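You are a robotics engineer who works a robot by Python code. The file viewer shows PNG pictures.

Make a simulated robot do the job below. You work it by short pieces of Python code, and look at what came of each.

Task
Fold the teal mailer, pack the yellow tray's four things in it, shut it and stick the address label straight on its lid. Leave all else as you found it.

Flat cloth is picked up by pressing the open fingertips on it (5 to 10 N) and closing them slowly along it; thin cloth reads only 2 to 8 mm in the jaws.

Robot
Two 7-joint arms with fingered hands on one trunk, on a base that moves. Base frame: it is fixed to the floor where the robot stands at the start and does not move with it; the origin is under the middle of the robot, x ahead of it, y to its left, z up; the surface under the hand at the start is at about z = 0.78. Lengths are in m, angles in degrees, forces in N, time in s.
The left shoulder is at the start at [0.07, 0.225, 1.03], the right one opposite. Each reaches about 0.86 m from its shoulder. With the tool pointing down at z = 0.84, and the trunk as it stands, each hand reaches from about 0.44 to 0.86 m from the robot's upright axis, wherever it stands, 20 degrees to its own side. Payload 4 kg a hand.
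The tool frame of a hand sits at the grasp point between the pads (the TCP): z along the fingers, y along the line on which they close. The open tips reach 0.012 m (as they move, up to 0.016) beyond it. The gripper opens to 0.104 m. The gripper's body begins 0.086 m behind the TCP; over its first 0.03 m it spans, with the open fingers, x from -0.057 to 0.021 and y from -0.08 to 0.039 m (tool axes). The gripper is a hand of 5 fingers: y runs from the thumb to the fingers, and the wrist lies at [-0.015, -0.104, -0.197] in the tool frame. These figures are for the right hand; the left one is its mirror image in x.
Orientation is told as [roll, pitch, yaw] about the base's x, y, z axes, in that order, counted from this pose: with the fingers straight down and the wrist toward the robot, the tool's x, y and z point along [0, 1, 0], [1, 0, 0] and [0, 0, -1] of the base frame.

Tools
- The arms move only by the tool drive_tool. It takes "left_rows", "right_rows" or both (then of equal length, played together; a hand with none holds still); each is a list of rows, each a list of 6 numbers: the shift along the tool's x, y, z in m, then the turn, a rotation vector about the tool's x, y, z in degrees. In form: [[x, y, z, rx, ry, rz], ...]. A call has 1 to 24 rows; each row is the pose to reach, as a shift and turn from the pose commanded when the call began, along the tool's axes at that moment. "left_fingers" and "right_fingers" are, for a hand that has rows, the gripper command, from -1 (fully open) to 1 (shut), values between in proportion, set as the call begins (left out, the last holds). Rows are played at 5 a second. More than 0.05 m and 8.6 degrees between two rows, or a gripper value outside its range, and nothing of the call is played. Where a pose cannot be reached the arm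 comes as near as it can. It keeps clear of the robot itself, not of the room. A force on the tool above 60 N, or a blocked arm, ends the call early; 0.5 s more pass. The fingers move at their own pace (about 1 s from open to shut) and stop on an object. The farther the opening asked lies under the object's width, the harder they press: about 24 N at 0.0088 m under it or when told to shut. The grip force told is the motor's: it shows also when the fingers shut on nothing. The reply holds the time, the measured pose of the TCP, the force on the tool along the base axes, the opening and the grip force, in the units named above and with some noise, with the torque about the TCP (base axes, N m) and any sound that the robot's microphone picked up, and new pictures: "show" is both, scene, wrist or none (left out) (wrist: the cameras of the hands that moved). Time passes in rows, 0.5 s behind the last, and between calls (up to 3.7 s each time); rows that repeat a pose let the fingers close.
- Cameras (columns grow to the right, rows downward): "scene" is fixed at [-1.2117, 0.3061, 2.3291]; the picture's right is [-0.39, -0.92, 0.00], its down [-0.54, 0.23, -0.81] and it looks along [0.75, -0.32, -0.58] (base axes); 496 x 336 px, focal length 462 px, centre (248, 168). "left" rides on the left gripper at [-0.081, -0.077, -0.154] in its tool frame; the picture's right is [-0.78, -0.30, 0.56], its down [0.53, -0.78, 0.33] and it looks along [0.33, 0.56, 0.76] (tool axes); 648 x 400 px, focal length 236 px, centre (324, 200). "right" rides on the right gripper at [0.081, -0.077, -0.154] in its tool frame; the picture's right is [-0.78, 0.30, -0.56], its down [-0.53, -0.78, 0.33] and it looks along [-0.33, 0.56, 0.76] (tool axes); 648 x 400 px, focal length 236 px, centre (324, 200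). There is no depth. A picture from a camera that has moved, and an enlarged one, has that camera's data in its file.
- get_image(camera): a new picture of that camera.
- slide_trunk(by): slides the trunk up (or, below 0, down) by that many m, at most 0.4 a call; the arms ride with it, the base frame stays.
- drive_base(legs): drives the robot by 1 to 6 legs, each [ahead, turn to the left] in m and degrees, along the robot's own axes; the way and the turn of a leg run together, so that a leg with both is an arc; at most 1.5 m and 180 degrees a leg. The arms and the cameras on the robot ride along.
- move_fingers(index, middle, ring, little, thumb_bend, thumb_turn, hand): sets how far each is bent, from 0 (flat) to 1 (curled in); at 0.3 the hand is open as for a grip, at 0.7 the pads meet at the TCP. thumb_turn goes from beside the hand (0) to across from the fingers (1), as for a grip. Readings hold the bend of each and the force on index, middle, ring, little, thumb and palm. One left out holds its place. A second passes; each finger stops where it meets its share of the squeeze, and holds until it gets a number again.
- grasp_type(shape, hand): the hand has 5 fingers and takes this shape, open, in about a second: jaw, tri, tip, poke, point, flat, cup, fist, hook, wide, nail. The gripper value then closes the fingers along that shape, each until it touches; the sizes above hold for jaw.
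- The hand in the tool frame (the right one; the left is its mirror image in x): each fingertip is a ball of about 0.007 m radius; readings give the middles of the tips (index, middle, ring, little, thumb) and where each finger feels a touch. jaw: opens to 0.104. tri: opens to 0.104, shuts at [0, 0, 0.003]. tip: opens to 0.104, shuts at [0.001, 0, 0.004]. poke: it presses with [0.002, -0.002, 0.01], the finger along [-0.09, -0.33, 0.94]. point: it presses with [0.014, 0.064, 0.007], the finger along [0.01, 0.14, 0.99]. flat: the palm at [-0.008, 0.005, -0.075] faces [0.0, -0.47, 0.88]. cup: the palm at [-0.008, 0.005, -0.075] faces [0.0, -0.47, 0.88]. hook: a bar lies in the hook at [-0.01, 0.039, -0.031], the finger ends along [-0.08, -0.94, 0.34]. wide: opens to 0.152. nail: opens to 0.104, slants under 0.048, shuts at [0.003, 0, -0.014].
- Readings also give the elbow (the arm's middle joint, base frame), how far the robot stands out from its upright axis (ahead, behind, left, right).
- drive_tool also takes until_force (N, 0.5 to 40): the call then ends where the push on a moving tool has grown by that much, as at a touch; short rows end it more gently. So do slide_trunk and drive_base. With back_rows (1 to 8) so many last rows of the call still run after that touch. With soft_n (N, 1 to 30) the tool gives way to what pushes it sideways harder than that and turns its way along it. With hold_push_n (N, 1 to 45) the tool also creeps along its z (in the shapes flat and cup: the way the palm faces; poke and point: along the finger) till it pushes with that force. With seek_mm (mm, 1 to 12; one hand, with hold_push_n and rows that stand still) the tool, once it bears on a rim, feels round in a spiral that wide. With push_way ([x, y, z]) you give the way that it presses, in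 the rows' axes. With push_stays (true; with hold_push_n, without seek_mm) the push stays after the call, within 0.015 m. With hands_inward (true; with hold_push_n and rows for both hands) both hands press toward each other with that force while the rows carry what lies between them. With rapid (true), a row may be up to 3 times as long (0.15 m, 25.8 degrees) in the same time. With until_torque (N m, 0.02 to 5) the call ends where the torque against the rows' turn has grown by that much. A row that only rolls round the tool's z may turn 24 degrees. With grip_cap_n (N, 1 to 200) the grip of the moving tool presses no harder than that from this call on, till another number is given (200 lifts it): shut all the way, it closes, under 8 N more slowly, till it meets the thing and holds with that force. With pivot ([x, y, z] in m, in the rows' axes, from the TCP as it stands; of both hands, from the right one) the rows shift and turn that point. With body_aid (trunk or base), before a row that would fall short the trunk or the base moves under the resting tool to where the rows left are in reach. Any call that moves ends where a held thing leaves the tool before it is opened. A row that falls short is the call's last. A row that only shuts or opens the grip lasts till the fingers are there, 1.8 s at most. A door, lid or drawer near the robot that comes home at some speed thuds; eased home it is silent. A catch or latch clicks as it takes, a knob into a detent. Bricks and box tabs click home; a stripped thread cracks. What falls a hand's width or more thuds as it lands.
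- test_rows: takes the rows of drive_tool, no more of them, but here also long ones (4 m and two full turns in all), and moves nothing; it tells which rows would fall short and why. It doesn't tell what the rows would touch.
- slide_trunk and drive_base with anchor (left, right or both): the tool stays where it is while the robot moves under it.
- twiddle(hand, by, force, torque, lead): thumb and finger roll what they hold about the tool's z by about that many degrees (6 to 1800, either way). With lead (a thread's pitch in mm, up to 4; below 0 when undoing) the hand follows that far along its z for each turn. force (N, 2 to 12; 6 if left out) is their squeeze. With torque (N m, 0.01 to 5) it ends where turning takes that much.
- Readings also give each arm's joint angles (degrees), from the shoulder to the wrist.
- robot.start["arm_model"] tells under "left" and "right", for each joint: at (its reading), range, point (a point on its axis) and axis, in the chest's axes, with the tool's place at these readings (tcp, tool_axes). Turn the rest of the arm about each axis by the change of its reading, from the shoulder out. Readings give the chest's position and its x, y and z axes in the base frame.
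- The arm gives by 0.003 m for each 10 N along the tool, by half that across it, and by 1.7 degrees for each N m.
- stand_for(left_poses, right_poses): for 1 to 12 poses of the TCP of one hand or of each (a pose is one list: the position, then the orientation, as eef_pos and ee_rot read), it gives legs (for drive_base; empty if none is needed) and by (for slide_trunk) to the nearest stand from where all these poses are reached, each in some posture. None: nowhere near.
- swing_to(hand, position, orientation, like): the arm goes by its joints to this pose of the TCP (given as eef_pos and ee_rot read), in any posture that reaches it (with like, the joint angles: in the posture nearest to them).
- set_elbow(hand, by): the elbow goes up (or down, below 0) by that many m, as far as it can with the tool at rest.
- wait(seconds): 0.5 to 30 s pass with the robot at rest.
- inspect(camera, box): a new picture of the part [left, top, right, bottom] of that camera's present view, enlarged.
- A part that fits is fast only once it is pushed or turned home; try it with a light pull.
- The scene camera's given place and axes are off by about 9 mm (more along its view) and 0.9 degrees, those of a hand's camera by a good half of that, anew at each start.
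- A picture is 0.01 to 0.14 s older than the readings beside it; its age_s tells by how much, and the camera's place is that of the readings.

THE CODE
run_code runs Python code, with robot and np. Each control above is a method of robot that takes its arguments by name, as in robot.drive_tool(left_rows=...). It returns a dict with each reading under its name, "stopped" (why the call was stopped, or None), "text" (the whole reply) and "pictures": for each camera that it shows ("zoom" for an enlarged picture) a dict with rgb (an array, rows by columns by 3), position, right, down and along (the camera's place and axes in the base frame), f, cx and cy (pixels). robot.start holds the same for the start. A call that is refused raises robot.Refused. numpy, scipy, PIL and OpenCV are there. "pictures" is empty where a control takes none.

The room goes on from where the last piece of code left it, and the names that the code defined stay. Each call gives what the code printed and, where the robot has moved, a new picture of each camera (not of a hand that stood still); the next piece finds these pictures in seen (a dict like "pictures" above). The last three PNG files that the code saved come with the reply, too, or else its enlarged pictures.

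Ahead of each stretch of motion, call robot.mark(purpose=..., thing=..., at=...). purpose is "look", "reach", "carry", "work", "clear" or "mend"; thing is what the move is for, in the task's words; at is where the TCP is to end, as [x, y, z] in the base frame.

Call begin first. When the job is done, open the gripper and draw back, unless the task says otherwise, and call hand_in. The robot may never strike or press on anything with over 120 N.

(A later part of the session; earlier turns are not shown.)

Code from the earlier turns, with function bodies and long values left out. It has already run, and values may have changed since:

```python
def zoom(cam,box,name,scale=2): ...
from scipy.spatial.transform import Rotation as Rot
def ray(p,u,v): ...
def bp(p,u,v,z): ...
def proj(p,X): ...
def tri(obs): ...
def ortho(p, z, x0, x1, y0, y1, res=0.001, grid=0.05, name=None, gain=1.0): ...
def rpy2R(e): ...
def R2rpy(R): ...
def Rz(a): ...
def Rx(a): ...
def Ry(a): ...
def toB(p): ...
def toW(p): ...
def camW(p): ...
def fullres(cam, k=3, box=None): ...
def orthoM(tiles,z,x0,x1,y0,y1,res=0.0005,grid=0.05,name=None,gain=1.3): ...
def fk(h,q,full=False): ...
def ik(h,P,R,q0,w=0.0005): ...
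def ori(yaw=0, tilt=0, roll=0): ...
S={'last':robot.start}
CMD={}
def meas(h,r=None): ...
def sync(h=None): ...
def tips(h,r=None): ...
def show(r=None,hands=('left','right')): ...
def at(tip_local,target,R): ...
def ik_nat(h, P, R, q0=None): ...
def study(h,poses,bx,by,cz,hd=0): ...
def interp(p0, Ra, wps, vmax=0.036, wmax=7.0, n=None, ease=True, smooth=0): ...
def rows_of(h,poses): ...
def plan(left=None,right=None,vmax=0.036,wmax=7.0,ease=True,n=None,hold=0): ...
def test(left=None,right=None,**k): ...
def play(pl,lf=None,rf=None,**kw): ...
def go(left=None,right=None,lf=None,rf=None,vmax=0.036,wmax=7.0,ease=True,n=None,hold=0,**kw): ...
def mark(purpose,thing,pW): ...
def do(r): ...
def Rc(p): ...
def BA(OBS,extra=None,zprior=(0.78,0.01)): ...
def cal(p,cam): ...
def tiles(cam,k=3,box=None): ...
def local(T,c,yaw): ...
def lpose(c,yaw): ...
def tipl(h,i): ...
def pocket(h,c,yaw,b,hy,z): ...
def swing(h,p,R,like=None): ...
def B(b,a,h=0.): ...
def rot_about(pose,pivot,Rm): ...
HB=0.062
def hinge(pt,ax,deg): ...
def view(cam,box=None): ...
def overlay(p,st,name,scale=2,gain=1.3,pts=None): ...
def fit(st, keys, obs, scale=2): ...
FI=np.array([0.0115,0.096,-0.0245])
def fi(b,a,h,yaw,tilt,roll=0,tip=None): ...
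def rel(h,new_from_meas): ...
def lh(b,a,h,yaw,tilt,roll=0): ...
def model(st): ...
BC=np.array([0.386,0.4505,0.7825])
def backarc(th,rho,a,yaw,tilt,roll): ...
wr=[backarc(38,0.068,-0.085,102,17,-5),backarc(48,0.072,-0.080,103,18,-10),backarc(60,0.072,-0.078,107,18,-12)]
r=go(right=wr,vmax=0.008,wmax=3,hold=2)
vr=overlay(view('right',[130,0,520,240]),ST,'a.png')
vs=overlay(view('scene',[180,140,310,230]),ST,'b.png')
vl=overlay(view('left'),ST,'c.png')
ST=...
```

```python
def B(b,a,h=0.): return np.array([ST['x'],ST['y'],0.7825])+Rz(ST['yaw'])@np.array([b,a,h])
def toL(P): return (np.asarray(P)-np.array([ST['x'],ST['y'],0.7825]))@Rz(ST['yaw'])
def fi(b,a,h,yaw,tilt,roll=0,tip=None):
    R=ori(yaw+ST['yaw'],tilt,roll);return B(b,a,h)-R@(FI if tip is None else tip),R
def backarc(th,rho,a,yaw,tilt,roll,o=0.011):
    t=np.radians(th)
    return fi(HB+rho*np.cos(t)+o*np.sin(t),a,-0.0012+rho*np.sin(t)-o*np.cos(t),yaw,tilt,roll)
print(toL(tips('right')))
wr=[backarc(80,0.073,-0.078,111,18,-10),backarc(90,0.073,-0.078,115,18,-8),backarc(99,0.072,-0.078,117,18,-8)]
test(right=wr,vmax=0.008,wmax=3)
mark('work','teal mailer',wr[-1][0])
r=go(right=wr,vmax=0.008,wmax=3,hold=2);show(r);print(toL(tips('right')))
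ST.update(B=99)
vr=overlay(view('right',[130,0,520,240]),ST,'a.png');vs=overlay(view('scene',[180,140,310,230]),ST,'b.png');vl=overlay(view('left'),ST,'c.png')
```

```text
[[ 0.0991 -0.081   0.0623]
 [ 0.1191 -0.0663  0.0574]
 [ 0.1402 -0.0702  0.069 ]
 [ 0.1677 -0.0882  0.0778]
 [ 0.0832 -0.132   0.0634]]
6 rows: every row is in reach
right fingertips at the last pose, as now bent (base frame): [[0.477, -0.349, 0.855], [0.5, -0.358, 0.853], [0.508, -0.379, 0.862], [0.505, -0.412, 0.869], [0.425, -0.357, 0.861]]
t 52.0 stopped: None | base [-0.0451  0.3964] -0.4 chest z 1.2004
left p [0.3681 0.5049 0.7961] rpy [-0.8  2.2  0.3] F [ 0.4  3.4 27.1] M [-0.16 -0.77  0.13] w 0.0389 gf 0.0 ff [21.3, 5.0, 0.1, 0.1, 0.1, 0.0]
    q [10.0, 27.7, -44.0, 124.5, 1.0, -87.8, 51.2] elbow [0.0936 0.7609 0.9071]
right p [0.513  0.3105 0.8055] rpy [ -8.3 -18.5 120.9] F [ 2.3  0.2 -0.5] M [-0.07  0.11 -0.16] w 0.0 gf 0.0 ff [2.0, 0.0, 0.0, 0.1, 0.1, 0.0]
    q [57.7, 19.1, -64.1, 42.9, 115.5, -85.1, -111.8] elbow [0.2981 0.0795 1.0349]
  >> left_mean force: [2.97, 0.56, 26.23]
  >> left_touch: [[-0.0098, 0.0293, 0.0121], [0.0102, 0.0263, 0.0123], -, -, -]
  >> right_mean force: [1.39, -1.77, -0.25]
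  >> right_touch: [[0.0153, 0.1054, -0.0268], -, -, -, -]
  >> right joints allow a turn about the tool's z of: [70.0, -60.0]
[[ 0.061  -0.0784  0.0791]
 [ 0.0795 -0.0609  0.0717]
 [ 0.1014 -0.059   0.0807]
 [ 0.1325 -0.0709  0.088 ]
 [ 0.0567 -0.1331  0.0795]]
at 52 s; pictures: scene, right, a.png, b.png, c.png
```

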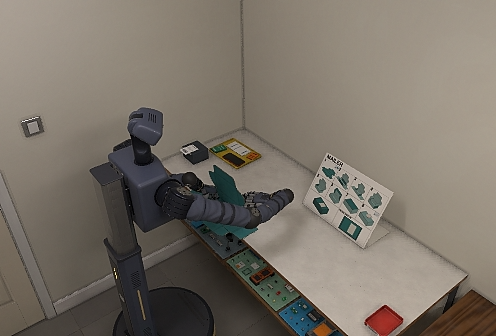

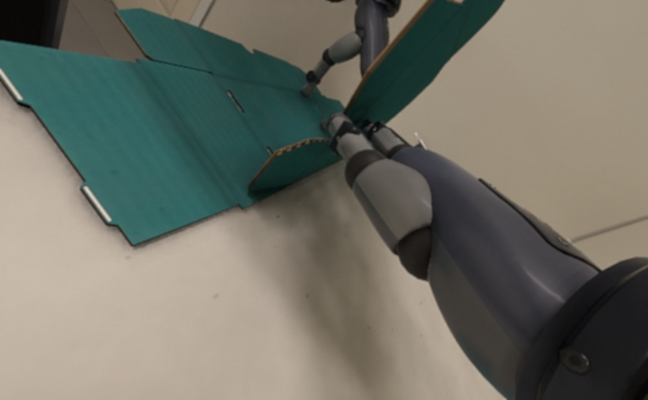

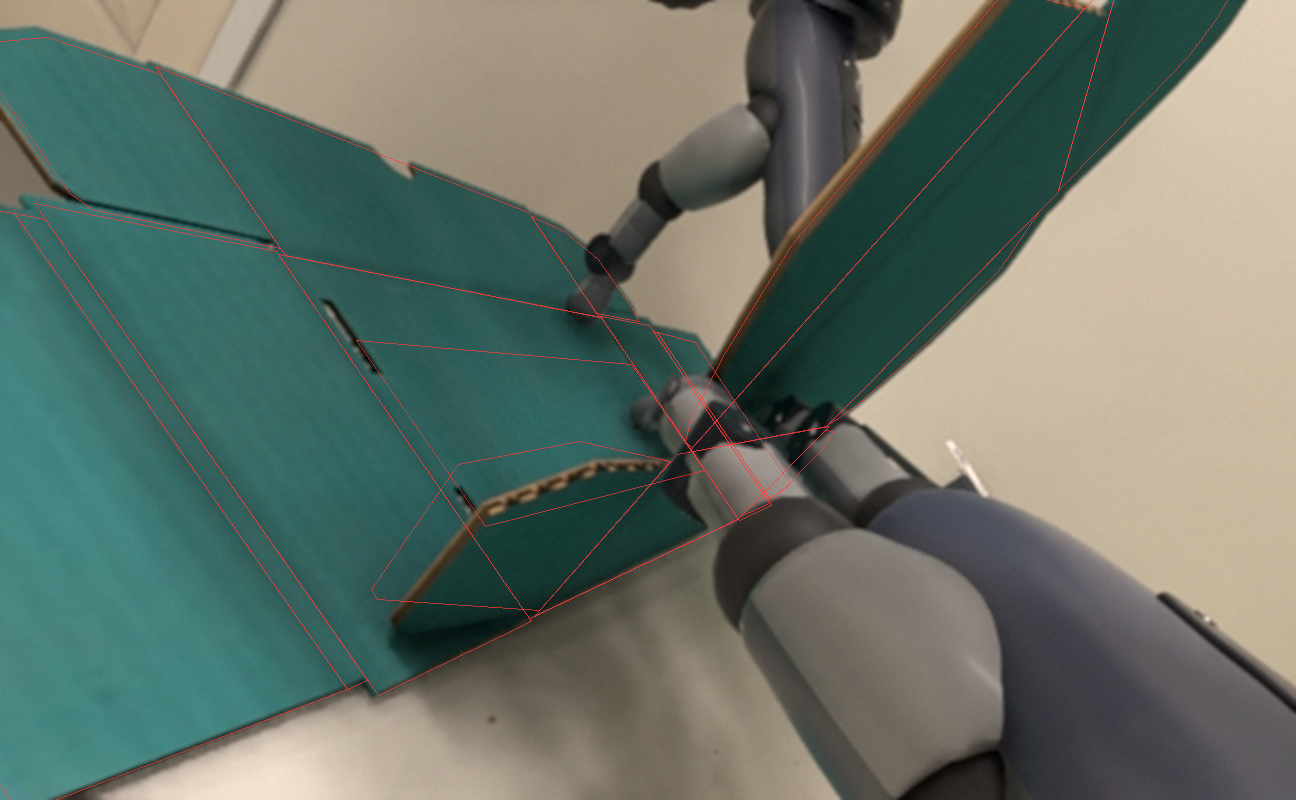

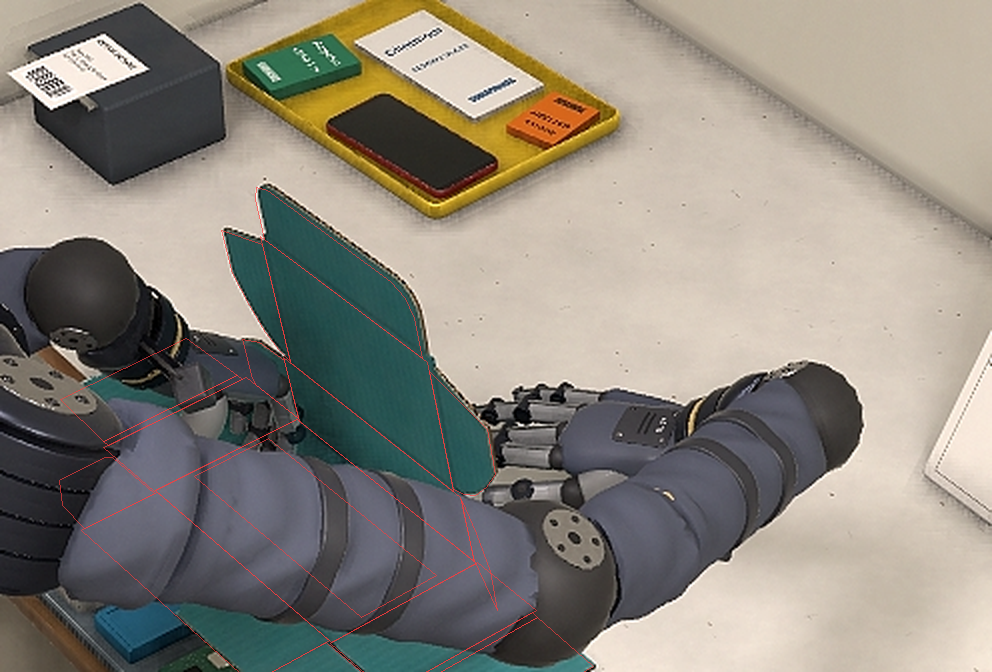

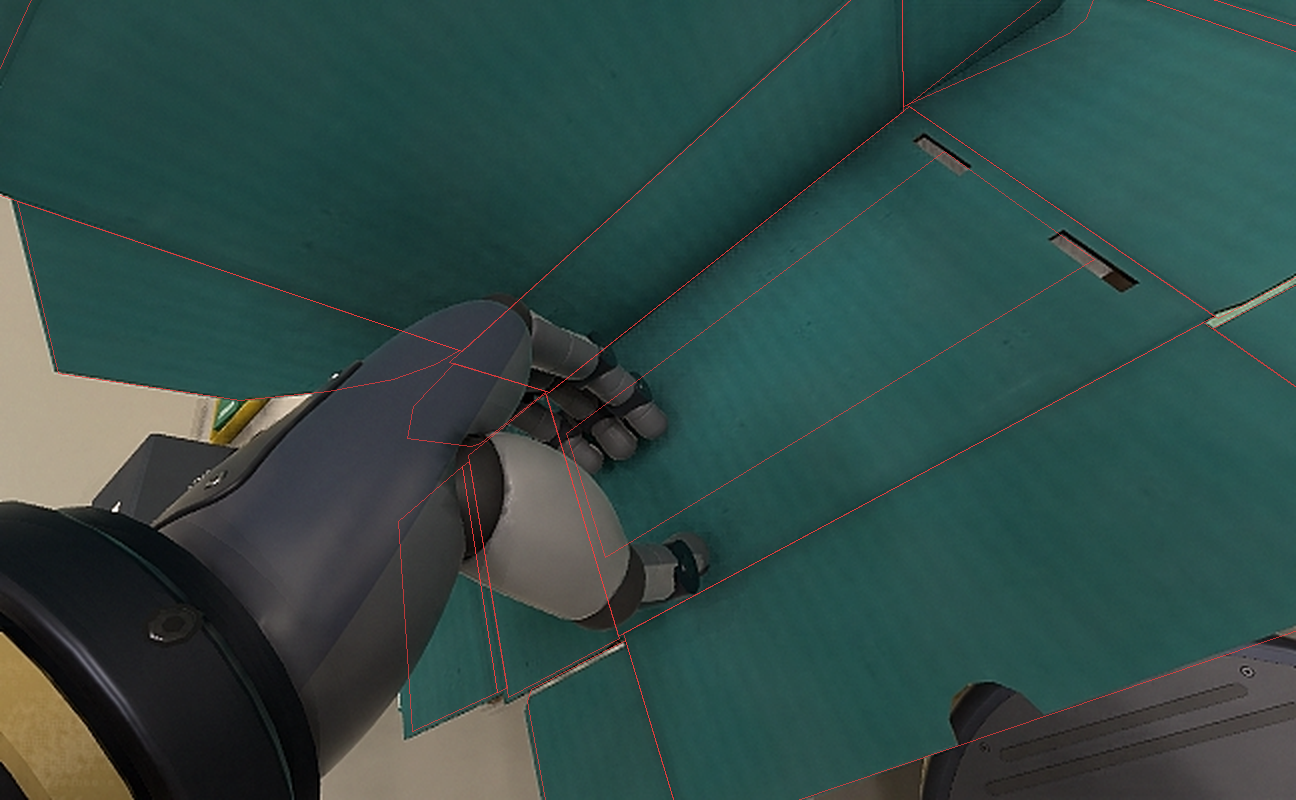

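```python
wr=[backarc(108,0.072,-0.078,118,18,-8)]
r=go(right=wr,vmax=0.006,hold=1);show(r,['right'])
wr=[fi(0.075,-0.080,0.075,115,18,-8),fi(0.098,-0.095,0.072,108,16,-5),fi(0.102,-0.138,0.058,100,10,0)]
mark('reach','teal mailer',wr[-1][0])
r=go(right=wr,vmax=0.018,wmax=5);show(r);print(toL(tips('right')))
ST.update(B=88,Br=12)
vr=overlay(view('right',[130,0,520,240]),ST,'a.png');vs=overlay(view('scene',[180,140,310,230]),ST,'b.png');vl=overlay(view('left'),ST,'c.png')
```

```text
t 53.1 stopped: None | base [-0.0451  0.3964] -0.4 chest z 1.2007
right p [0.503  0.3124 0.8054] rpy [ -8.  -18.7 122.1] F [1.5 1.3 2. ] M [ 0.04  0.23 -0.25] w 0.0 gf 0.1 ff [3.3, 0.1, 0.0, 0.0, 0.1, 0.1]
    q [56.8, 20.3, -64.1, 46.0, 115.3, -85.1, -111.0] elbow [0.2947 0.0716 1.0366]
  >> left_touch: [[-0.0102, 0.0276, 0.0104], [0.0092, 0.0245, 0.0113], -, -, -]
  >> right_touch: [[0.0154, 0.1054, -0.0245], -, -, -, -]
  >> right joints allow a turn about the tool's z of: [70.0, -70.0]
t 55.8 stopped: None | base [-0.0451  0.3964] -0.4 chest z 1.201
left p [0.3683 0.5055 0.7953] rpy [-0.6  2.1  0.3] F [ 1.7  3.5 27.2] M [-0.12 -0.77  0.08] w 0.0388 gf 0.0 ff [21.9, 5.4, 0.1, 0.0, 0.0, 0.1]
    q [10.0, 27.6, -44.1, 124.4, 0.8, -87.9, 51.2] elbow [0.0936 0.7609 0.9071]
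right p [0.5296 0.2311 0.7999] rpy [ -0.1 -10.6 102. ] F [ 0.4 -0.9 -0.2] M [-0.02  0.03 -0.05] w 0.0 gf 0.0 ff [0.0, 0.3, 0.0, 0.0, 0.0, 0.0]
    q [57.8, 28.8, -65.4, 49.2, 112.6, -78.1, -95.9] elbow [0.2816 0.0279 1.0504]
  >> left_touch: [[-0.0103, 0.0286, 0.0125], [0.0098, 0.0252, 0.0123], -, -, -]
  >> right_touch: [-, [-0.0084, 0.1082, -0.0204], -, -, -]
  >> right joints allow a turn about the tool's z of: [60.0, -30.0]
[[ 0.1028 -0.1385  0.0584]
 [ 0.1236 -0.125   0.052 ]
 [ 0.1465 -0.1299  0.0589]
 [ 0.1736 -0.1491  0.0666]
 [ 0.083  -0.1868  0.0741]]
at 56 s; pictures: scene, right, a.png, b.png, c.png
```

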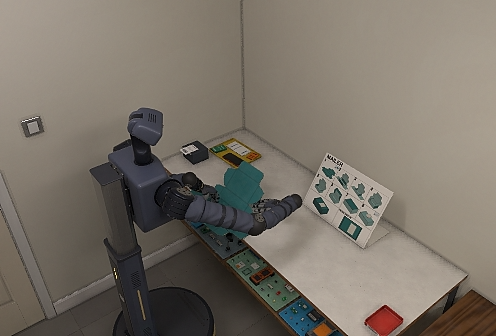

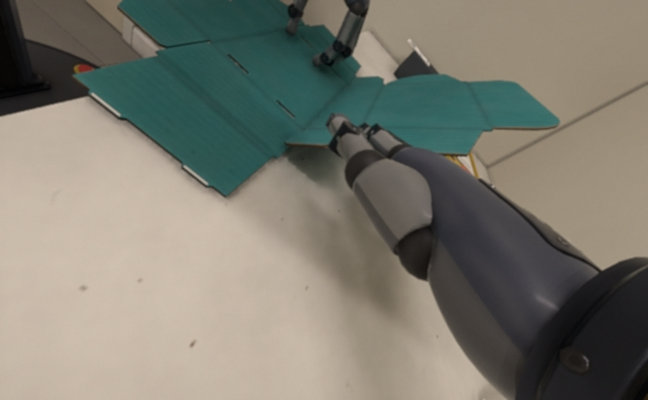

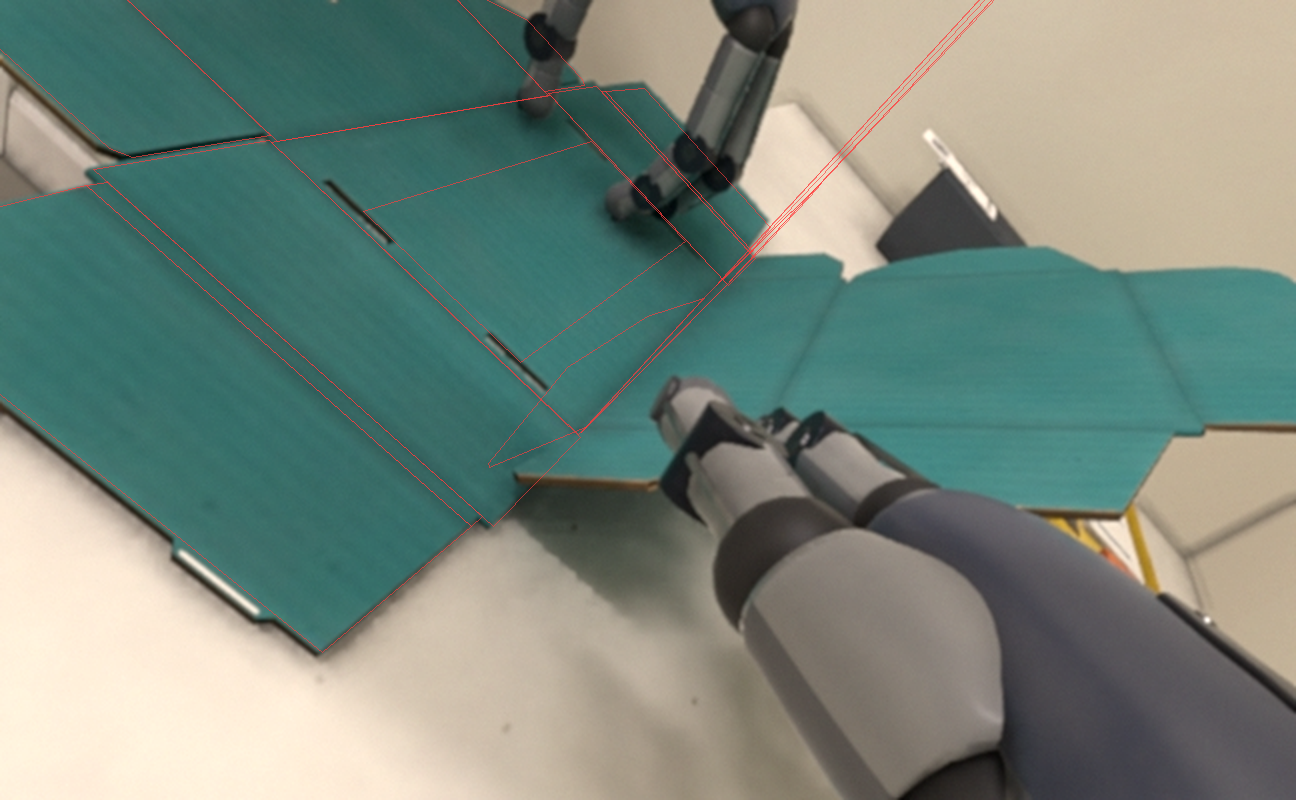

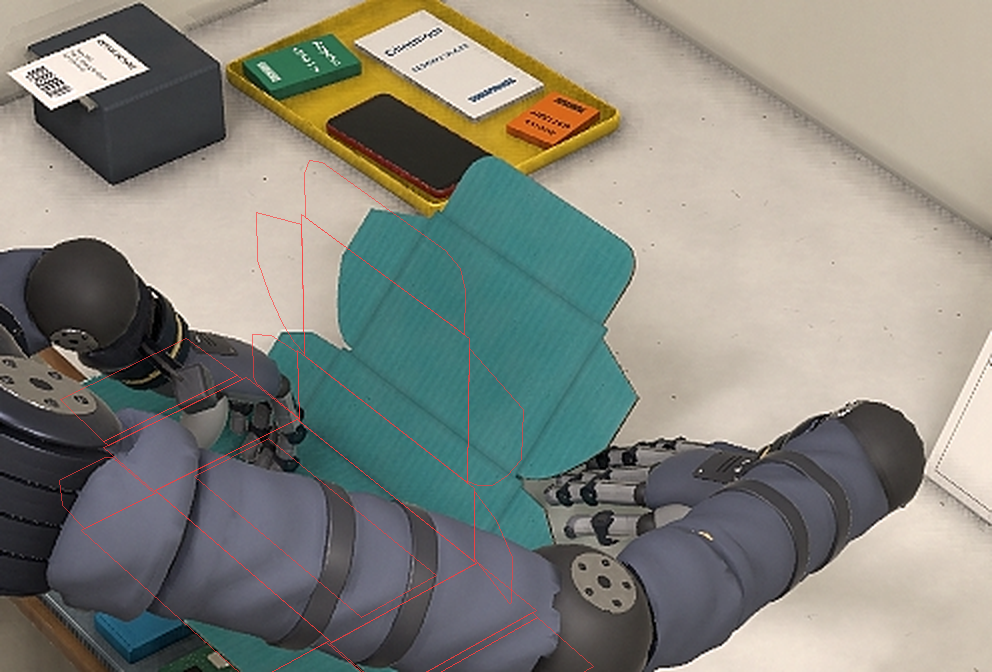

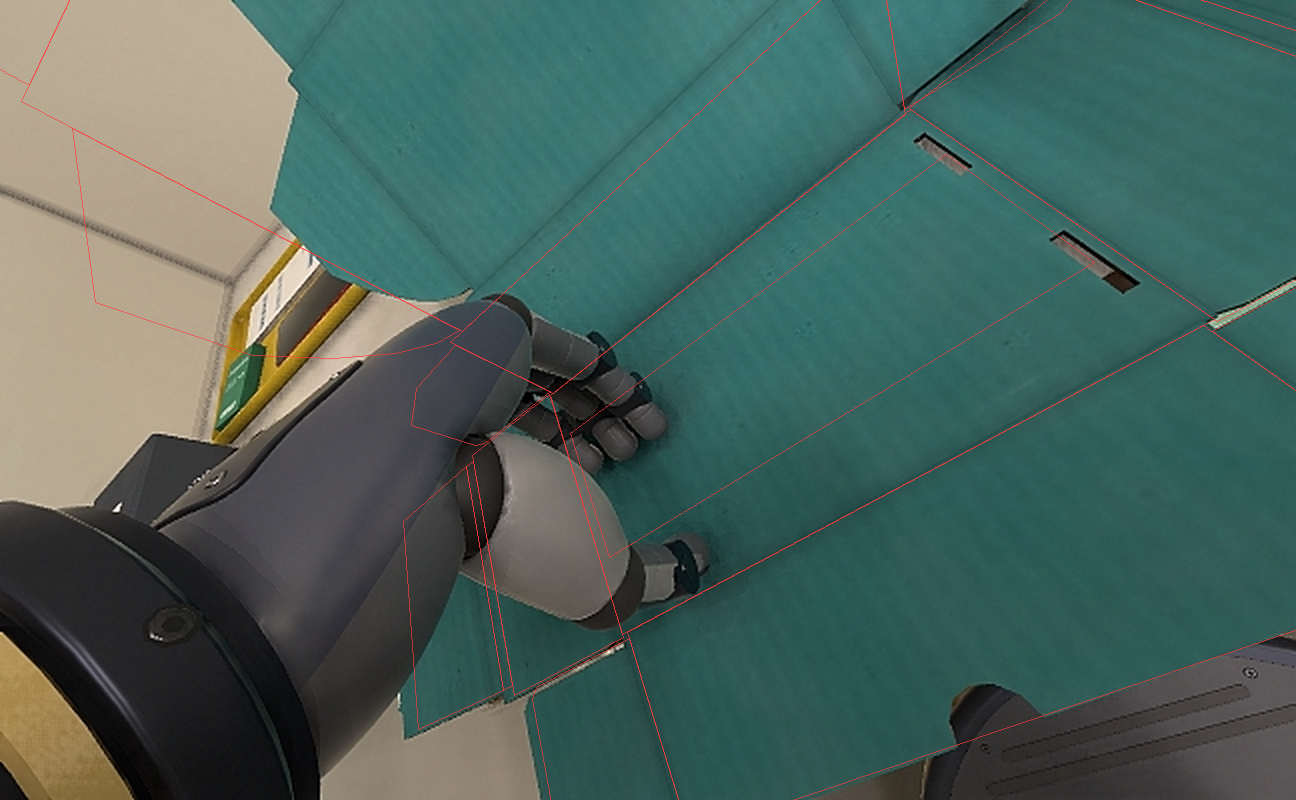

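```python
def lh(b,a,h,yaw,tilt,roll=0):
    R=ori(yaw+ST['yaw'],tilt,roll);return B(b,a,h)-R@np.array([-0.006,0.0285,0.0039]),R
def unpress(h,F):
    # commanded pose of a hand that presses with F along its z
    p,R=meas(h);CMD[h]=(p+R[:,2]*0.0003*F,R)
tgt=lh(0.02,0.205,0.0079,-30,-2.5)
mark('reach','teal mailer',tgt[0])
unpress('left',27)
p,R=meas('left')
wl=[(p+[0,0.0,0.012],R),(p+[0,0.03,0.025],R),(tgt[0]+[0,-0.02,0.025],tgt[1]),(tgt[0]+[0,0,0.012],tgt[1])]
r=go(left=wl,vmax=0.03);show(r,['left']);print(toL(tips('left')),meas('left')[0]-wl[-1][0])
sync('left')
mark('work','teal mailer',tgt[0])
r=go(left=[tgt],n=3,hold=3,hold_push_n=24,push_stays=True);show(r,['left']);print(toL(tips('left')))
ST.update(B=47)
vr=overlay(view('right',[130,0,520,240]),ST,'a.png');vl=overlay(view('left'),ST,'c.png')
```

```text
!! left off by [-0.0022  0.0017 -0.0039] 2.7
t 57.8 stopped: None | base [-0.0451  0.3964] -0.4 chest z 1.2004
left p [0.3806 0.6775 0.8036] rpy [ -0.7   5.  -28.9] F [-0.1  1.7  0.2] M [-0.04  0.    0.02] w 0.0393 gf 0.0 ff [0.1, 0.1, 0.0, 0.0, 0.1, 0.0]
    q [4.7, 62.8, -27.2, 118.6, 50.7, -54.1, 11.1] elbow [0.0574 0.9095 1.0448]
  >> left joints allow a turn about the tool's z of: [200.0, -120.0]
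[[ 0.0162  0.2078  0.0148]
 [ 0.0244  0.2222  0.0139]
 [ 0.0347  0.235   0.0182]
 [ 0.0455  0.2479  0.0305]
 [-0.0277  0.2403  0.0207]] [-0.0022  0.0017 -0.0039]
t 59.5 stopped: None | base [-0.0451  0.3964] -0.4 chest z 1.1996
left p [0.3823 0.6748 0.7953] rpy [  0.2   0.9 -28.2] F [-4.5  2.9 25.4] M [-0.37 -0.39  0.01] w 0.0383 gf 0.1 ff [19.7, 4.8, 0.1, 0.0, 1.2, 0.0]
    q [1.1, 62.1, -26.4, 118.1, 46.5, -48.2, 12.1] elbow [0.0499 0.9093 1.038 ]
  >> left_mean force: [1.22, 2.98, 25.36]
  >> left_touch: [[-0.0095, 0.0236, 0.0109], [0.0086, 0.0233, 0.0108], -, -, [-0.0044, -0.0315, 0.0118]]
  >> right_mean force: [0.0, 0.11, -0.11]
  >> left joints allow a turn about the tool's z of: [200.0, -120.0]
[[ 0.0152  0.2066  0.0095]
 [ 0.0257  0.2198  0.0095]
 [ 0.0364  0.2326  0.0123]
 [ 0.0462  0.2459  0.0251]
 [-0.0252  0.2372  0.0101]]
at 59 s; pictures: scene, left, a.png, c.png
```

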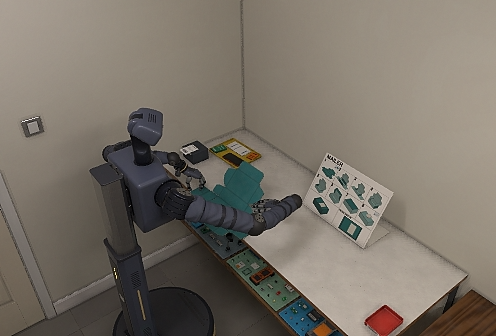

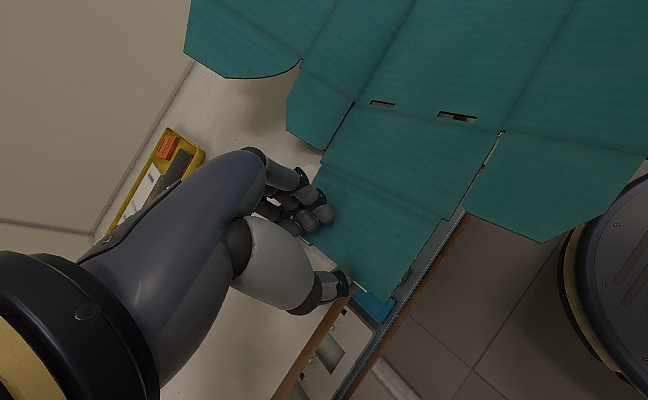

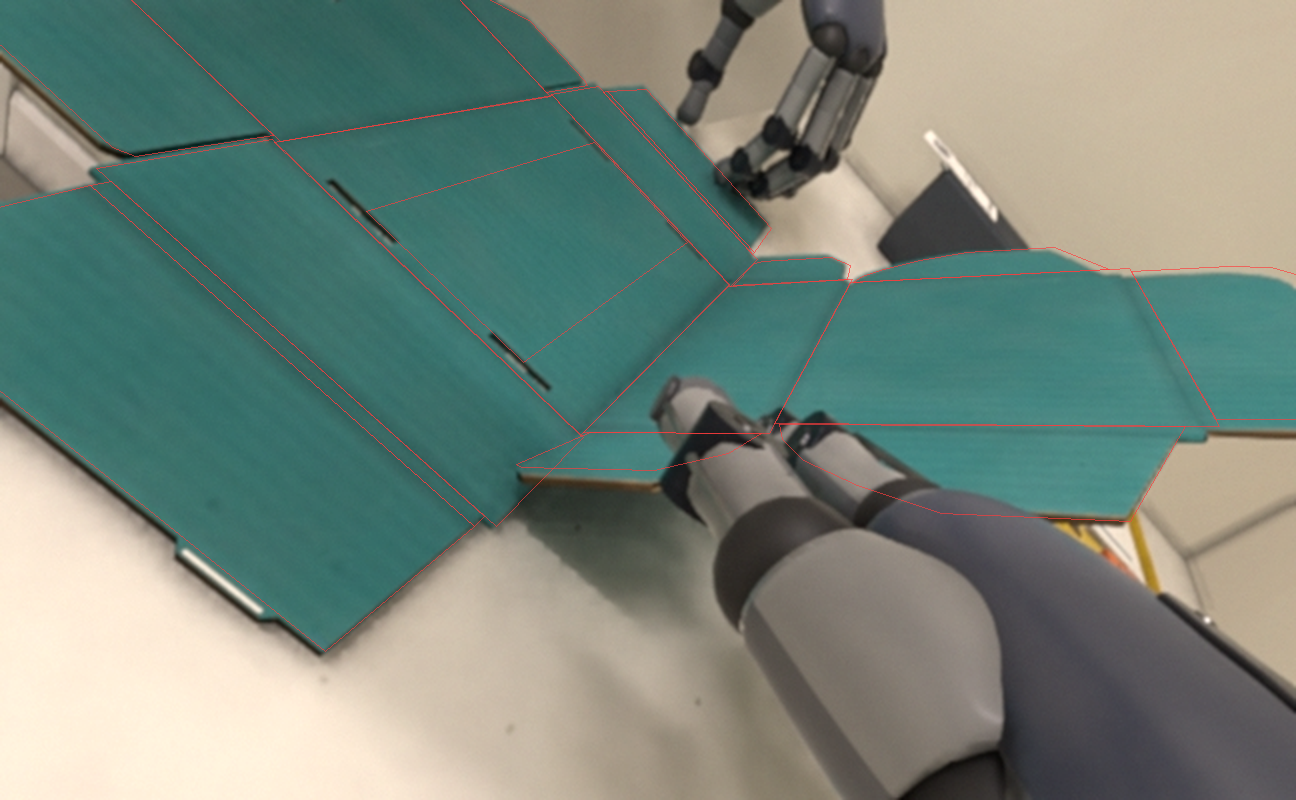

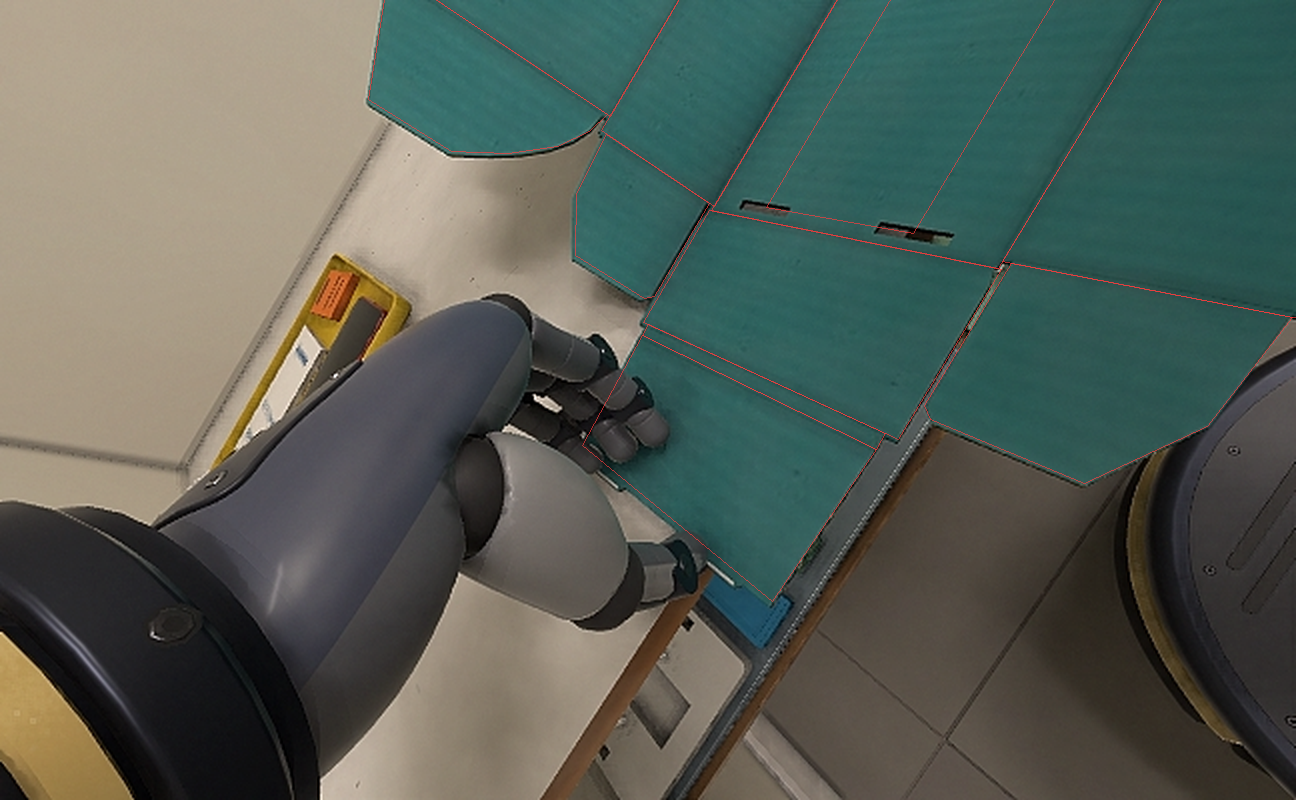

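```python
import re,json
def _tp(h,row):
    r=robot.test_rows(**{h+'_rows':[row]})
    m=re.search(h+r' fingertips at the last pose[^:]*: (\[\[.*\]\])',r['text'])
    return toW(np.array(json.loads(m.group(1)))),r
def getcmd(h):
    t0,r=_tp(h,[0,0,0,0,0,0]);ty,_=_tp(h,[0,1.5,0,0,0,0]);tz,_=_tp(h,[0,0,1.5,0,0,0])
    y=(ty-t0).mean(0);z=(tz-t0).mean(0);z/=np.linalg.norm(z);y-=z*(y@z);y/=np.linalg.norm(y)
    R=np.array([np.cross(y,z),y,z]).T
    # half turn about two axes averages the tips out
    ta,_=_tp(h,[0,0,0,0,0,180]);tb,_=_tp(h,[0,0,0,180,0,0]);tc,_=_tp(h,[0,0,0,0,180,0])
    return (t0+ta+tb+tc).mean(0)/4,R
t,r=_tp('left',[0,0,0,0,0,0]);print([k for k in r if not k.startswith(('left_','right_'))],r['text'])
for h in ('left','right'):
    p,R=getcmd(h);pm,Rm=meas(h);print(h,p,R2rpy(R),'| meas',pm,R2rpy(Rm),'| CMD',CMD[h][0],R2rpy(CMD[h][1]))
```

```text
['stopped', 'text', 'every row is in reach', 'left fingertips at the last pose, as now bent (base frame)', 'pictures'] every row is in reach
left fingertips at the last pose, as now bent (base frame): [[0.738, -0.221, 0.778], [0.754, -0.227, 0.778], [0.769, -0.233, 0.78], [0.784, -0.239, 0.792], [0.756, -0.173, 0.78]]
left [0.381  0.6753 0.7817] [ -0.0437   2.473  -28.0023] | meas [0.3823 0.6748 0.7953] [  0.2   0.9 -28.2] | CMD [0.3823 0.6748 0.7953] [  0.2   0.9 -28.2]
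right [0.5289 0.2311 0.8   ] [  0.256  -10.5809 101.787 ] | meas [0.5286 0.231  0.8007] [ -0.  -10.7 102. ] | CMD [0.5273 0.2308 0.7997] [  0.  -10.  101.8]
at 59 s; pictures: scene
```

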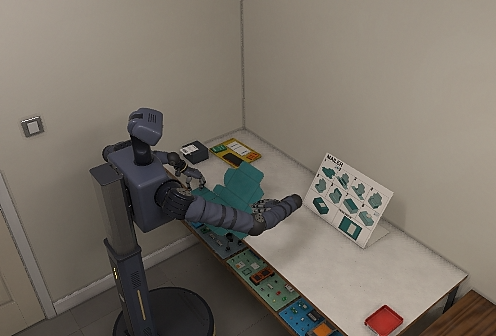

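```python
def sync(h=None):
    for k in ([h] if h else ['left','right']): CMD[k]=getcmd(k)
def play(pl,lf=None,rf=None,**kw):
    n=len(list(pl.values())[0]);i=0
    nch=int(np.ceil(n/24));size=int(np.ceil(n/nch))
    while i<n:
        a={h+'_rows':rows_of(h,v[i:i+size]) for h,v in pl.items()}
        if i==0:
            if lf is not None:a['left_fingers']=lf
            if rf is not None:a['right_fingers']=rf
        r=robot.drive_tool(**a,**kw);S['last']=r
        for h,v in pl.items():
            sync(h);pm,Rm=meas(h);pt,Rt=v[min(i+size,n)-1]
            ea=np.degrees(np.linalg.norm(Rot.from_matrix(Rm@Rt.T).as_rotvec()))
            if (np.linalg.norm(pm-pt)>0.004 or ea>2) and not r['stopped'] and 'hold_push_n' not in kw: print('!!',h,'off by',pm-pt,round(ea,1))
        if r['stopped']: break
        i+=size
    return r
sync()
wr=[backarc(55,0.085,-0.10,100,11,0,0.013),backarc(70,0.105,-0.085,100,12,0,0.016),backarc(90,0.115,-0.08,100,12,0,0.02),backarc(110,0.112,-0.08,100,12,3,0.016),backarc(130,0.105,-0.08,100,12,6,0.012),backarc(145,0.098,-0.08,100,12,8,0.01),backarc(156,0.095,-0.08,100,12,8,0.01)]
test(right=wr,vmax=0.018)
mark('work','teal mailer',wr[-1][0])
r=go(right=wr,vmax=0.018,hold=3);show(r);print(toL(tips('right')))
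ST.update(B=156,Br=5,Wr=0)
vr=overlay(view('right'),ST,'a.png');vs=overlay(view('scene',[180,140,310,230]),ST,'b.png');vl=overlay(view('left'),ST,'c.png')
```

```text
16 rows: every row is in reach
right fingertips at the last pose, as now bent (base frame): [[0.452, -0.268, 0.829], [0.469, -0.283, 0.819], [0.473, -0.306, 0.823], [0.462, -0.338, 0.827], [0.402, -0.264, 0.846]]
t 63.8 stopped: None | base [-0.0451  0.3964] -0.4 chest z 1.1983
left p [0.3853 0.6726 0.7961] rpy [  0.2   0.3 -28.1] F [ 0.7  2.5 24.1] M [-0.47 -0.5   0.1 ] w 0.0415 gf 0.0 ff [21.5, 1.5, 0.0, 0.0, 0.5, 0.0]
    q [1.0, 62.0, -26.1, 118.2, 46.2, -47.8, 12.3] elbow [0.0485 0.9086 1.0388]
right p [0.3958 0.2827 0.7865] rpy [  7.7 -13.5  99.8] F [  1.3 -10.1   3.5] M [ 1.   -0.   -0.18] w 0.0 gf 0.0 ff [9.4, 10.8, 0.0, 0.1, 0.0, 0.0]
    q [46.6, 40.8, -68.4, 83.1, 111.9, -65.9, -76.4] elbow [ 0.2213 -0.0327  1.0232]
  >> left_mean force: [2.23, 0.38, 22.12]
  >> left_touch: [[-0.0103, 0.0312, 0.0119], [0.007, 0.0254, 0.0121], -, -, [-0.0042, -0.0319, 0.012]]
  >> right_mean force: [-9.08, -3.67, 3.55]
  >> right_touch: [[0.006, 0.0859, -0.0365], [-0.0077, 0.109, -0.0225], -, -, -]
  >> right joints allow a turn about the tool's z of: [210.0, -120.0]
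[[-0.023  -0.0845  0.0494]
 [-0.0013 -0.0664  0.053 ]
 [ 0.0211 -0.0754  0.0457]
 [ 0.0488 -0.0951  0.0489]
 [-0.0403 -0.1322  0.0679]]
at 64 s; pictures: scene, right, left, a.png, b.png, c.png
```

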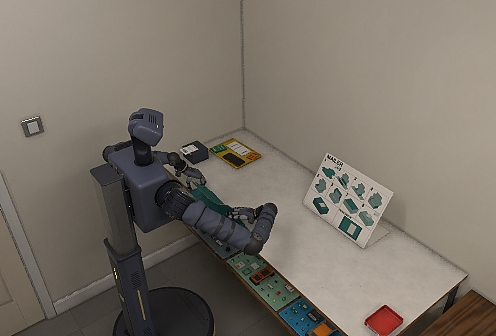

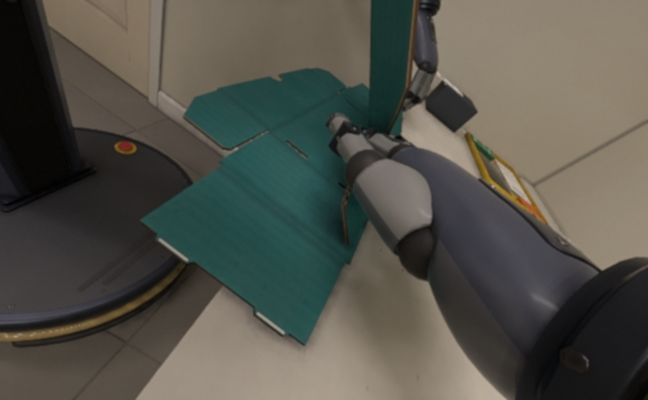

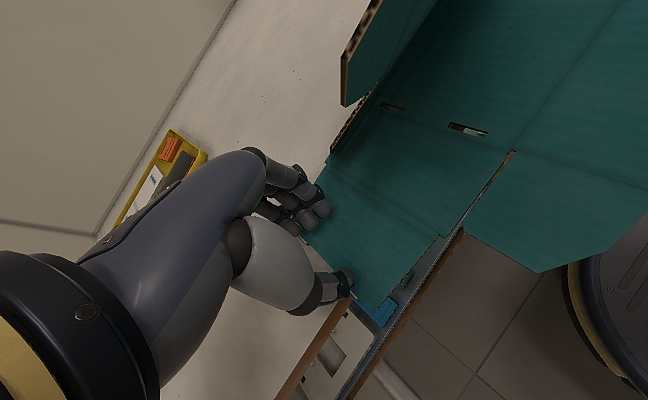

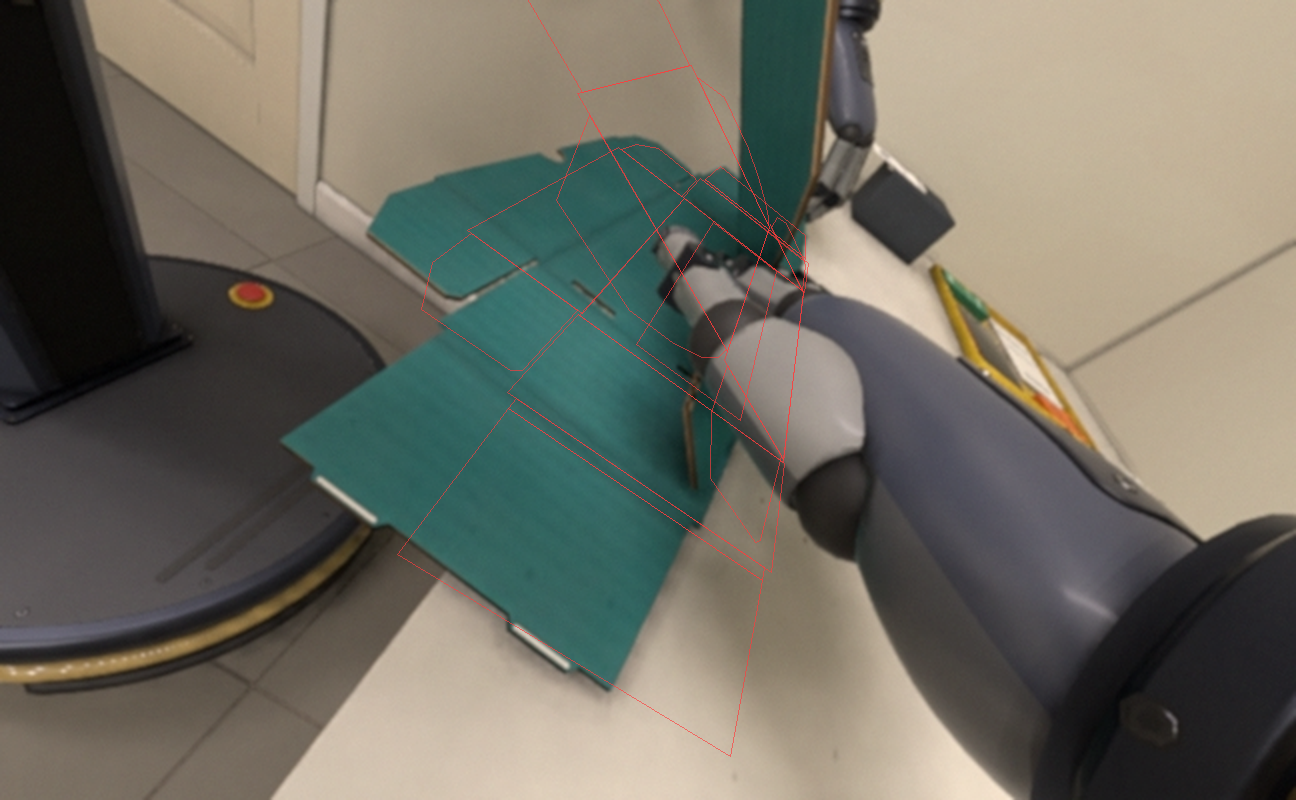

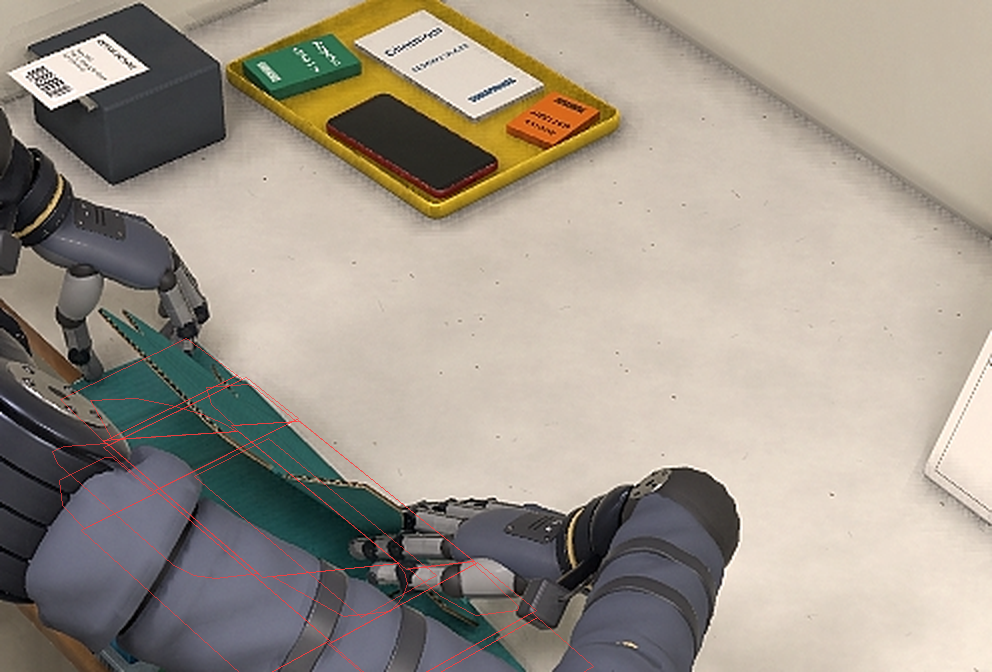

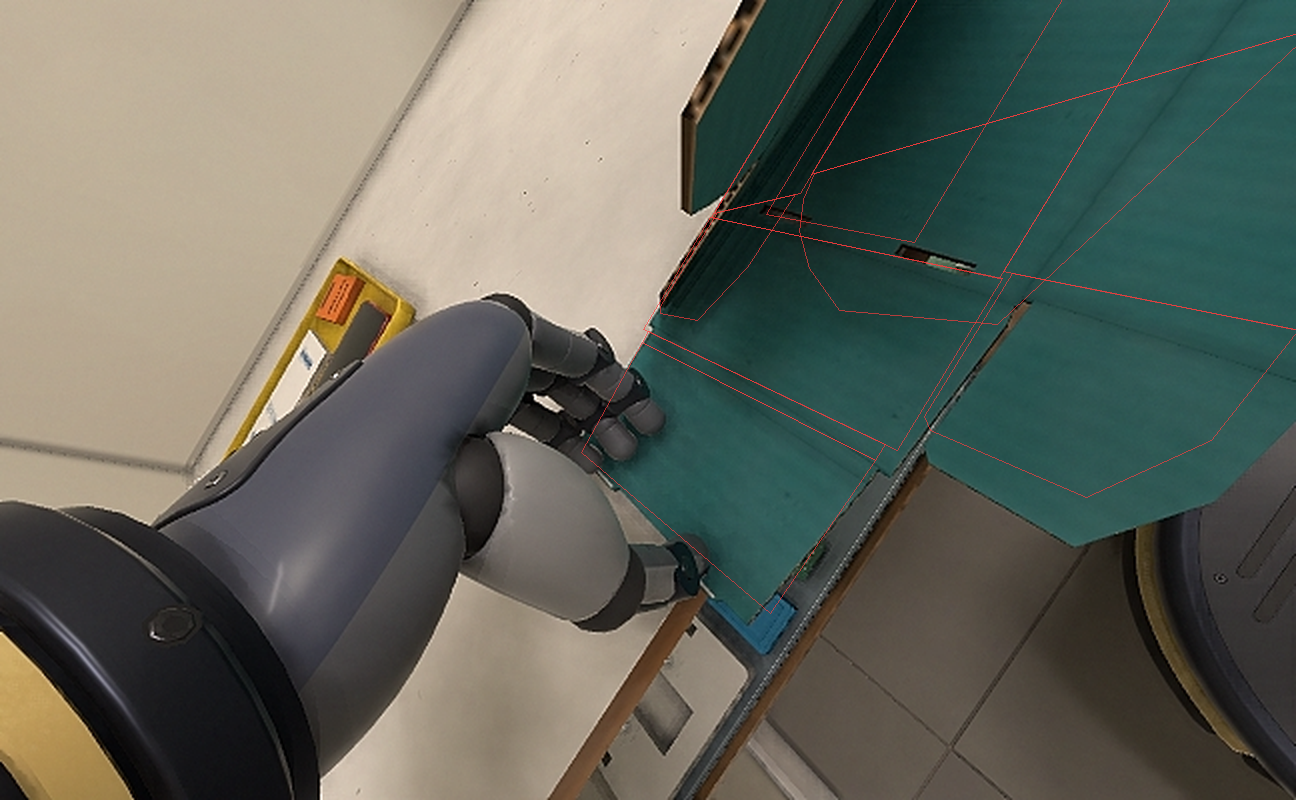

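```python
ST2=dict(ST,B=122)
ST2=fit(ST2,['x','y','yaw','tilt','roll','B','L','Br'],[(vl,'slots',3,937,259),(vl,'slots',2,785,214),(vl,'Fl',0,1030,303),(vl,'Fl',3,1077,546),(vl,'Fl',4,927,464),(vl,'Wl',2,688,115),(vl,'Wl',3,688,211),(vl,'Bl',4,664,310),
  (vr,'slots',0,593,298),(vr,'Ir',1,282,441),(vr,'Ir',2,610,688),(vr,'Fr',3,368,233),(vr,'Br',4,694,486),(vs,'Wl',2,124,313)])
_=overlay(vr,ST2,'a.png');_=overlay(vl,ST2,'c.png')
_=overlay(view('scene',[205,185,270,229]),ST2,'b.png',pts=tips('right'))
```

```text
{'x': 0.3715, 'y': 0.4536, 'tilt': 0.6, 'B': 131.8, 'L': -4.4, 'yaw': -4.0, 'roll': 0.4, 'Or': 0, 'Br': 5.8, 'Wr': 0} res [-1.9  2.3  1.6  1.4  2.6  2.6 -0.3  1.5  1.2 -3.4  0.3  1.  -1.1  0.5  1.7 -4.7 -0.3  3.1 -0.5 -4.8  2.4 -0.2 -0.7  4.  -1.6  6.6  0.4 -3. ]
at 64 s; pictures: a.png, c.png, b.png
```

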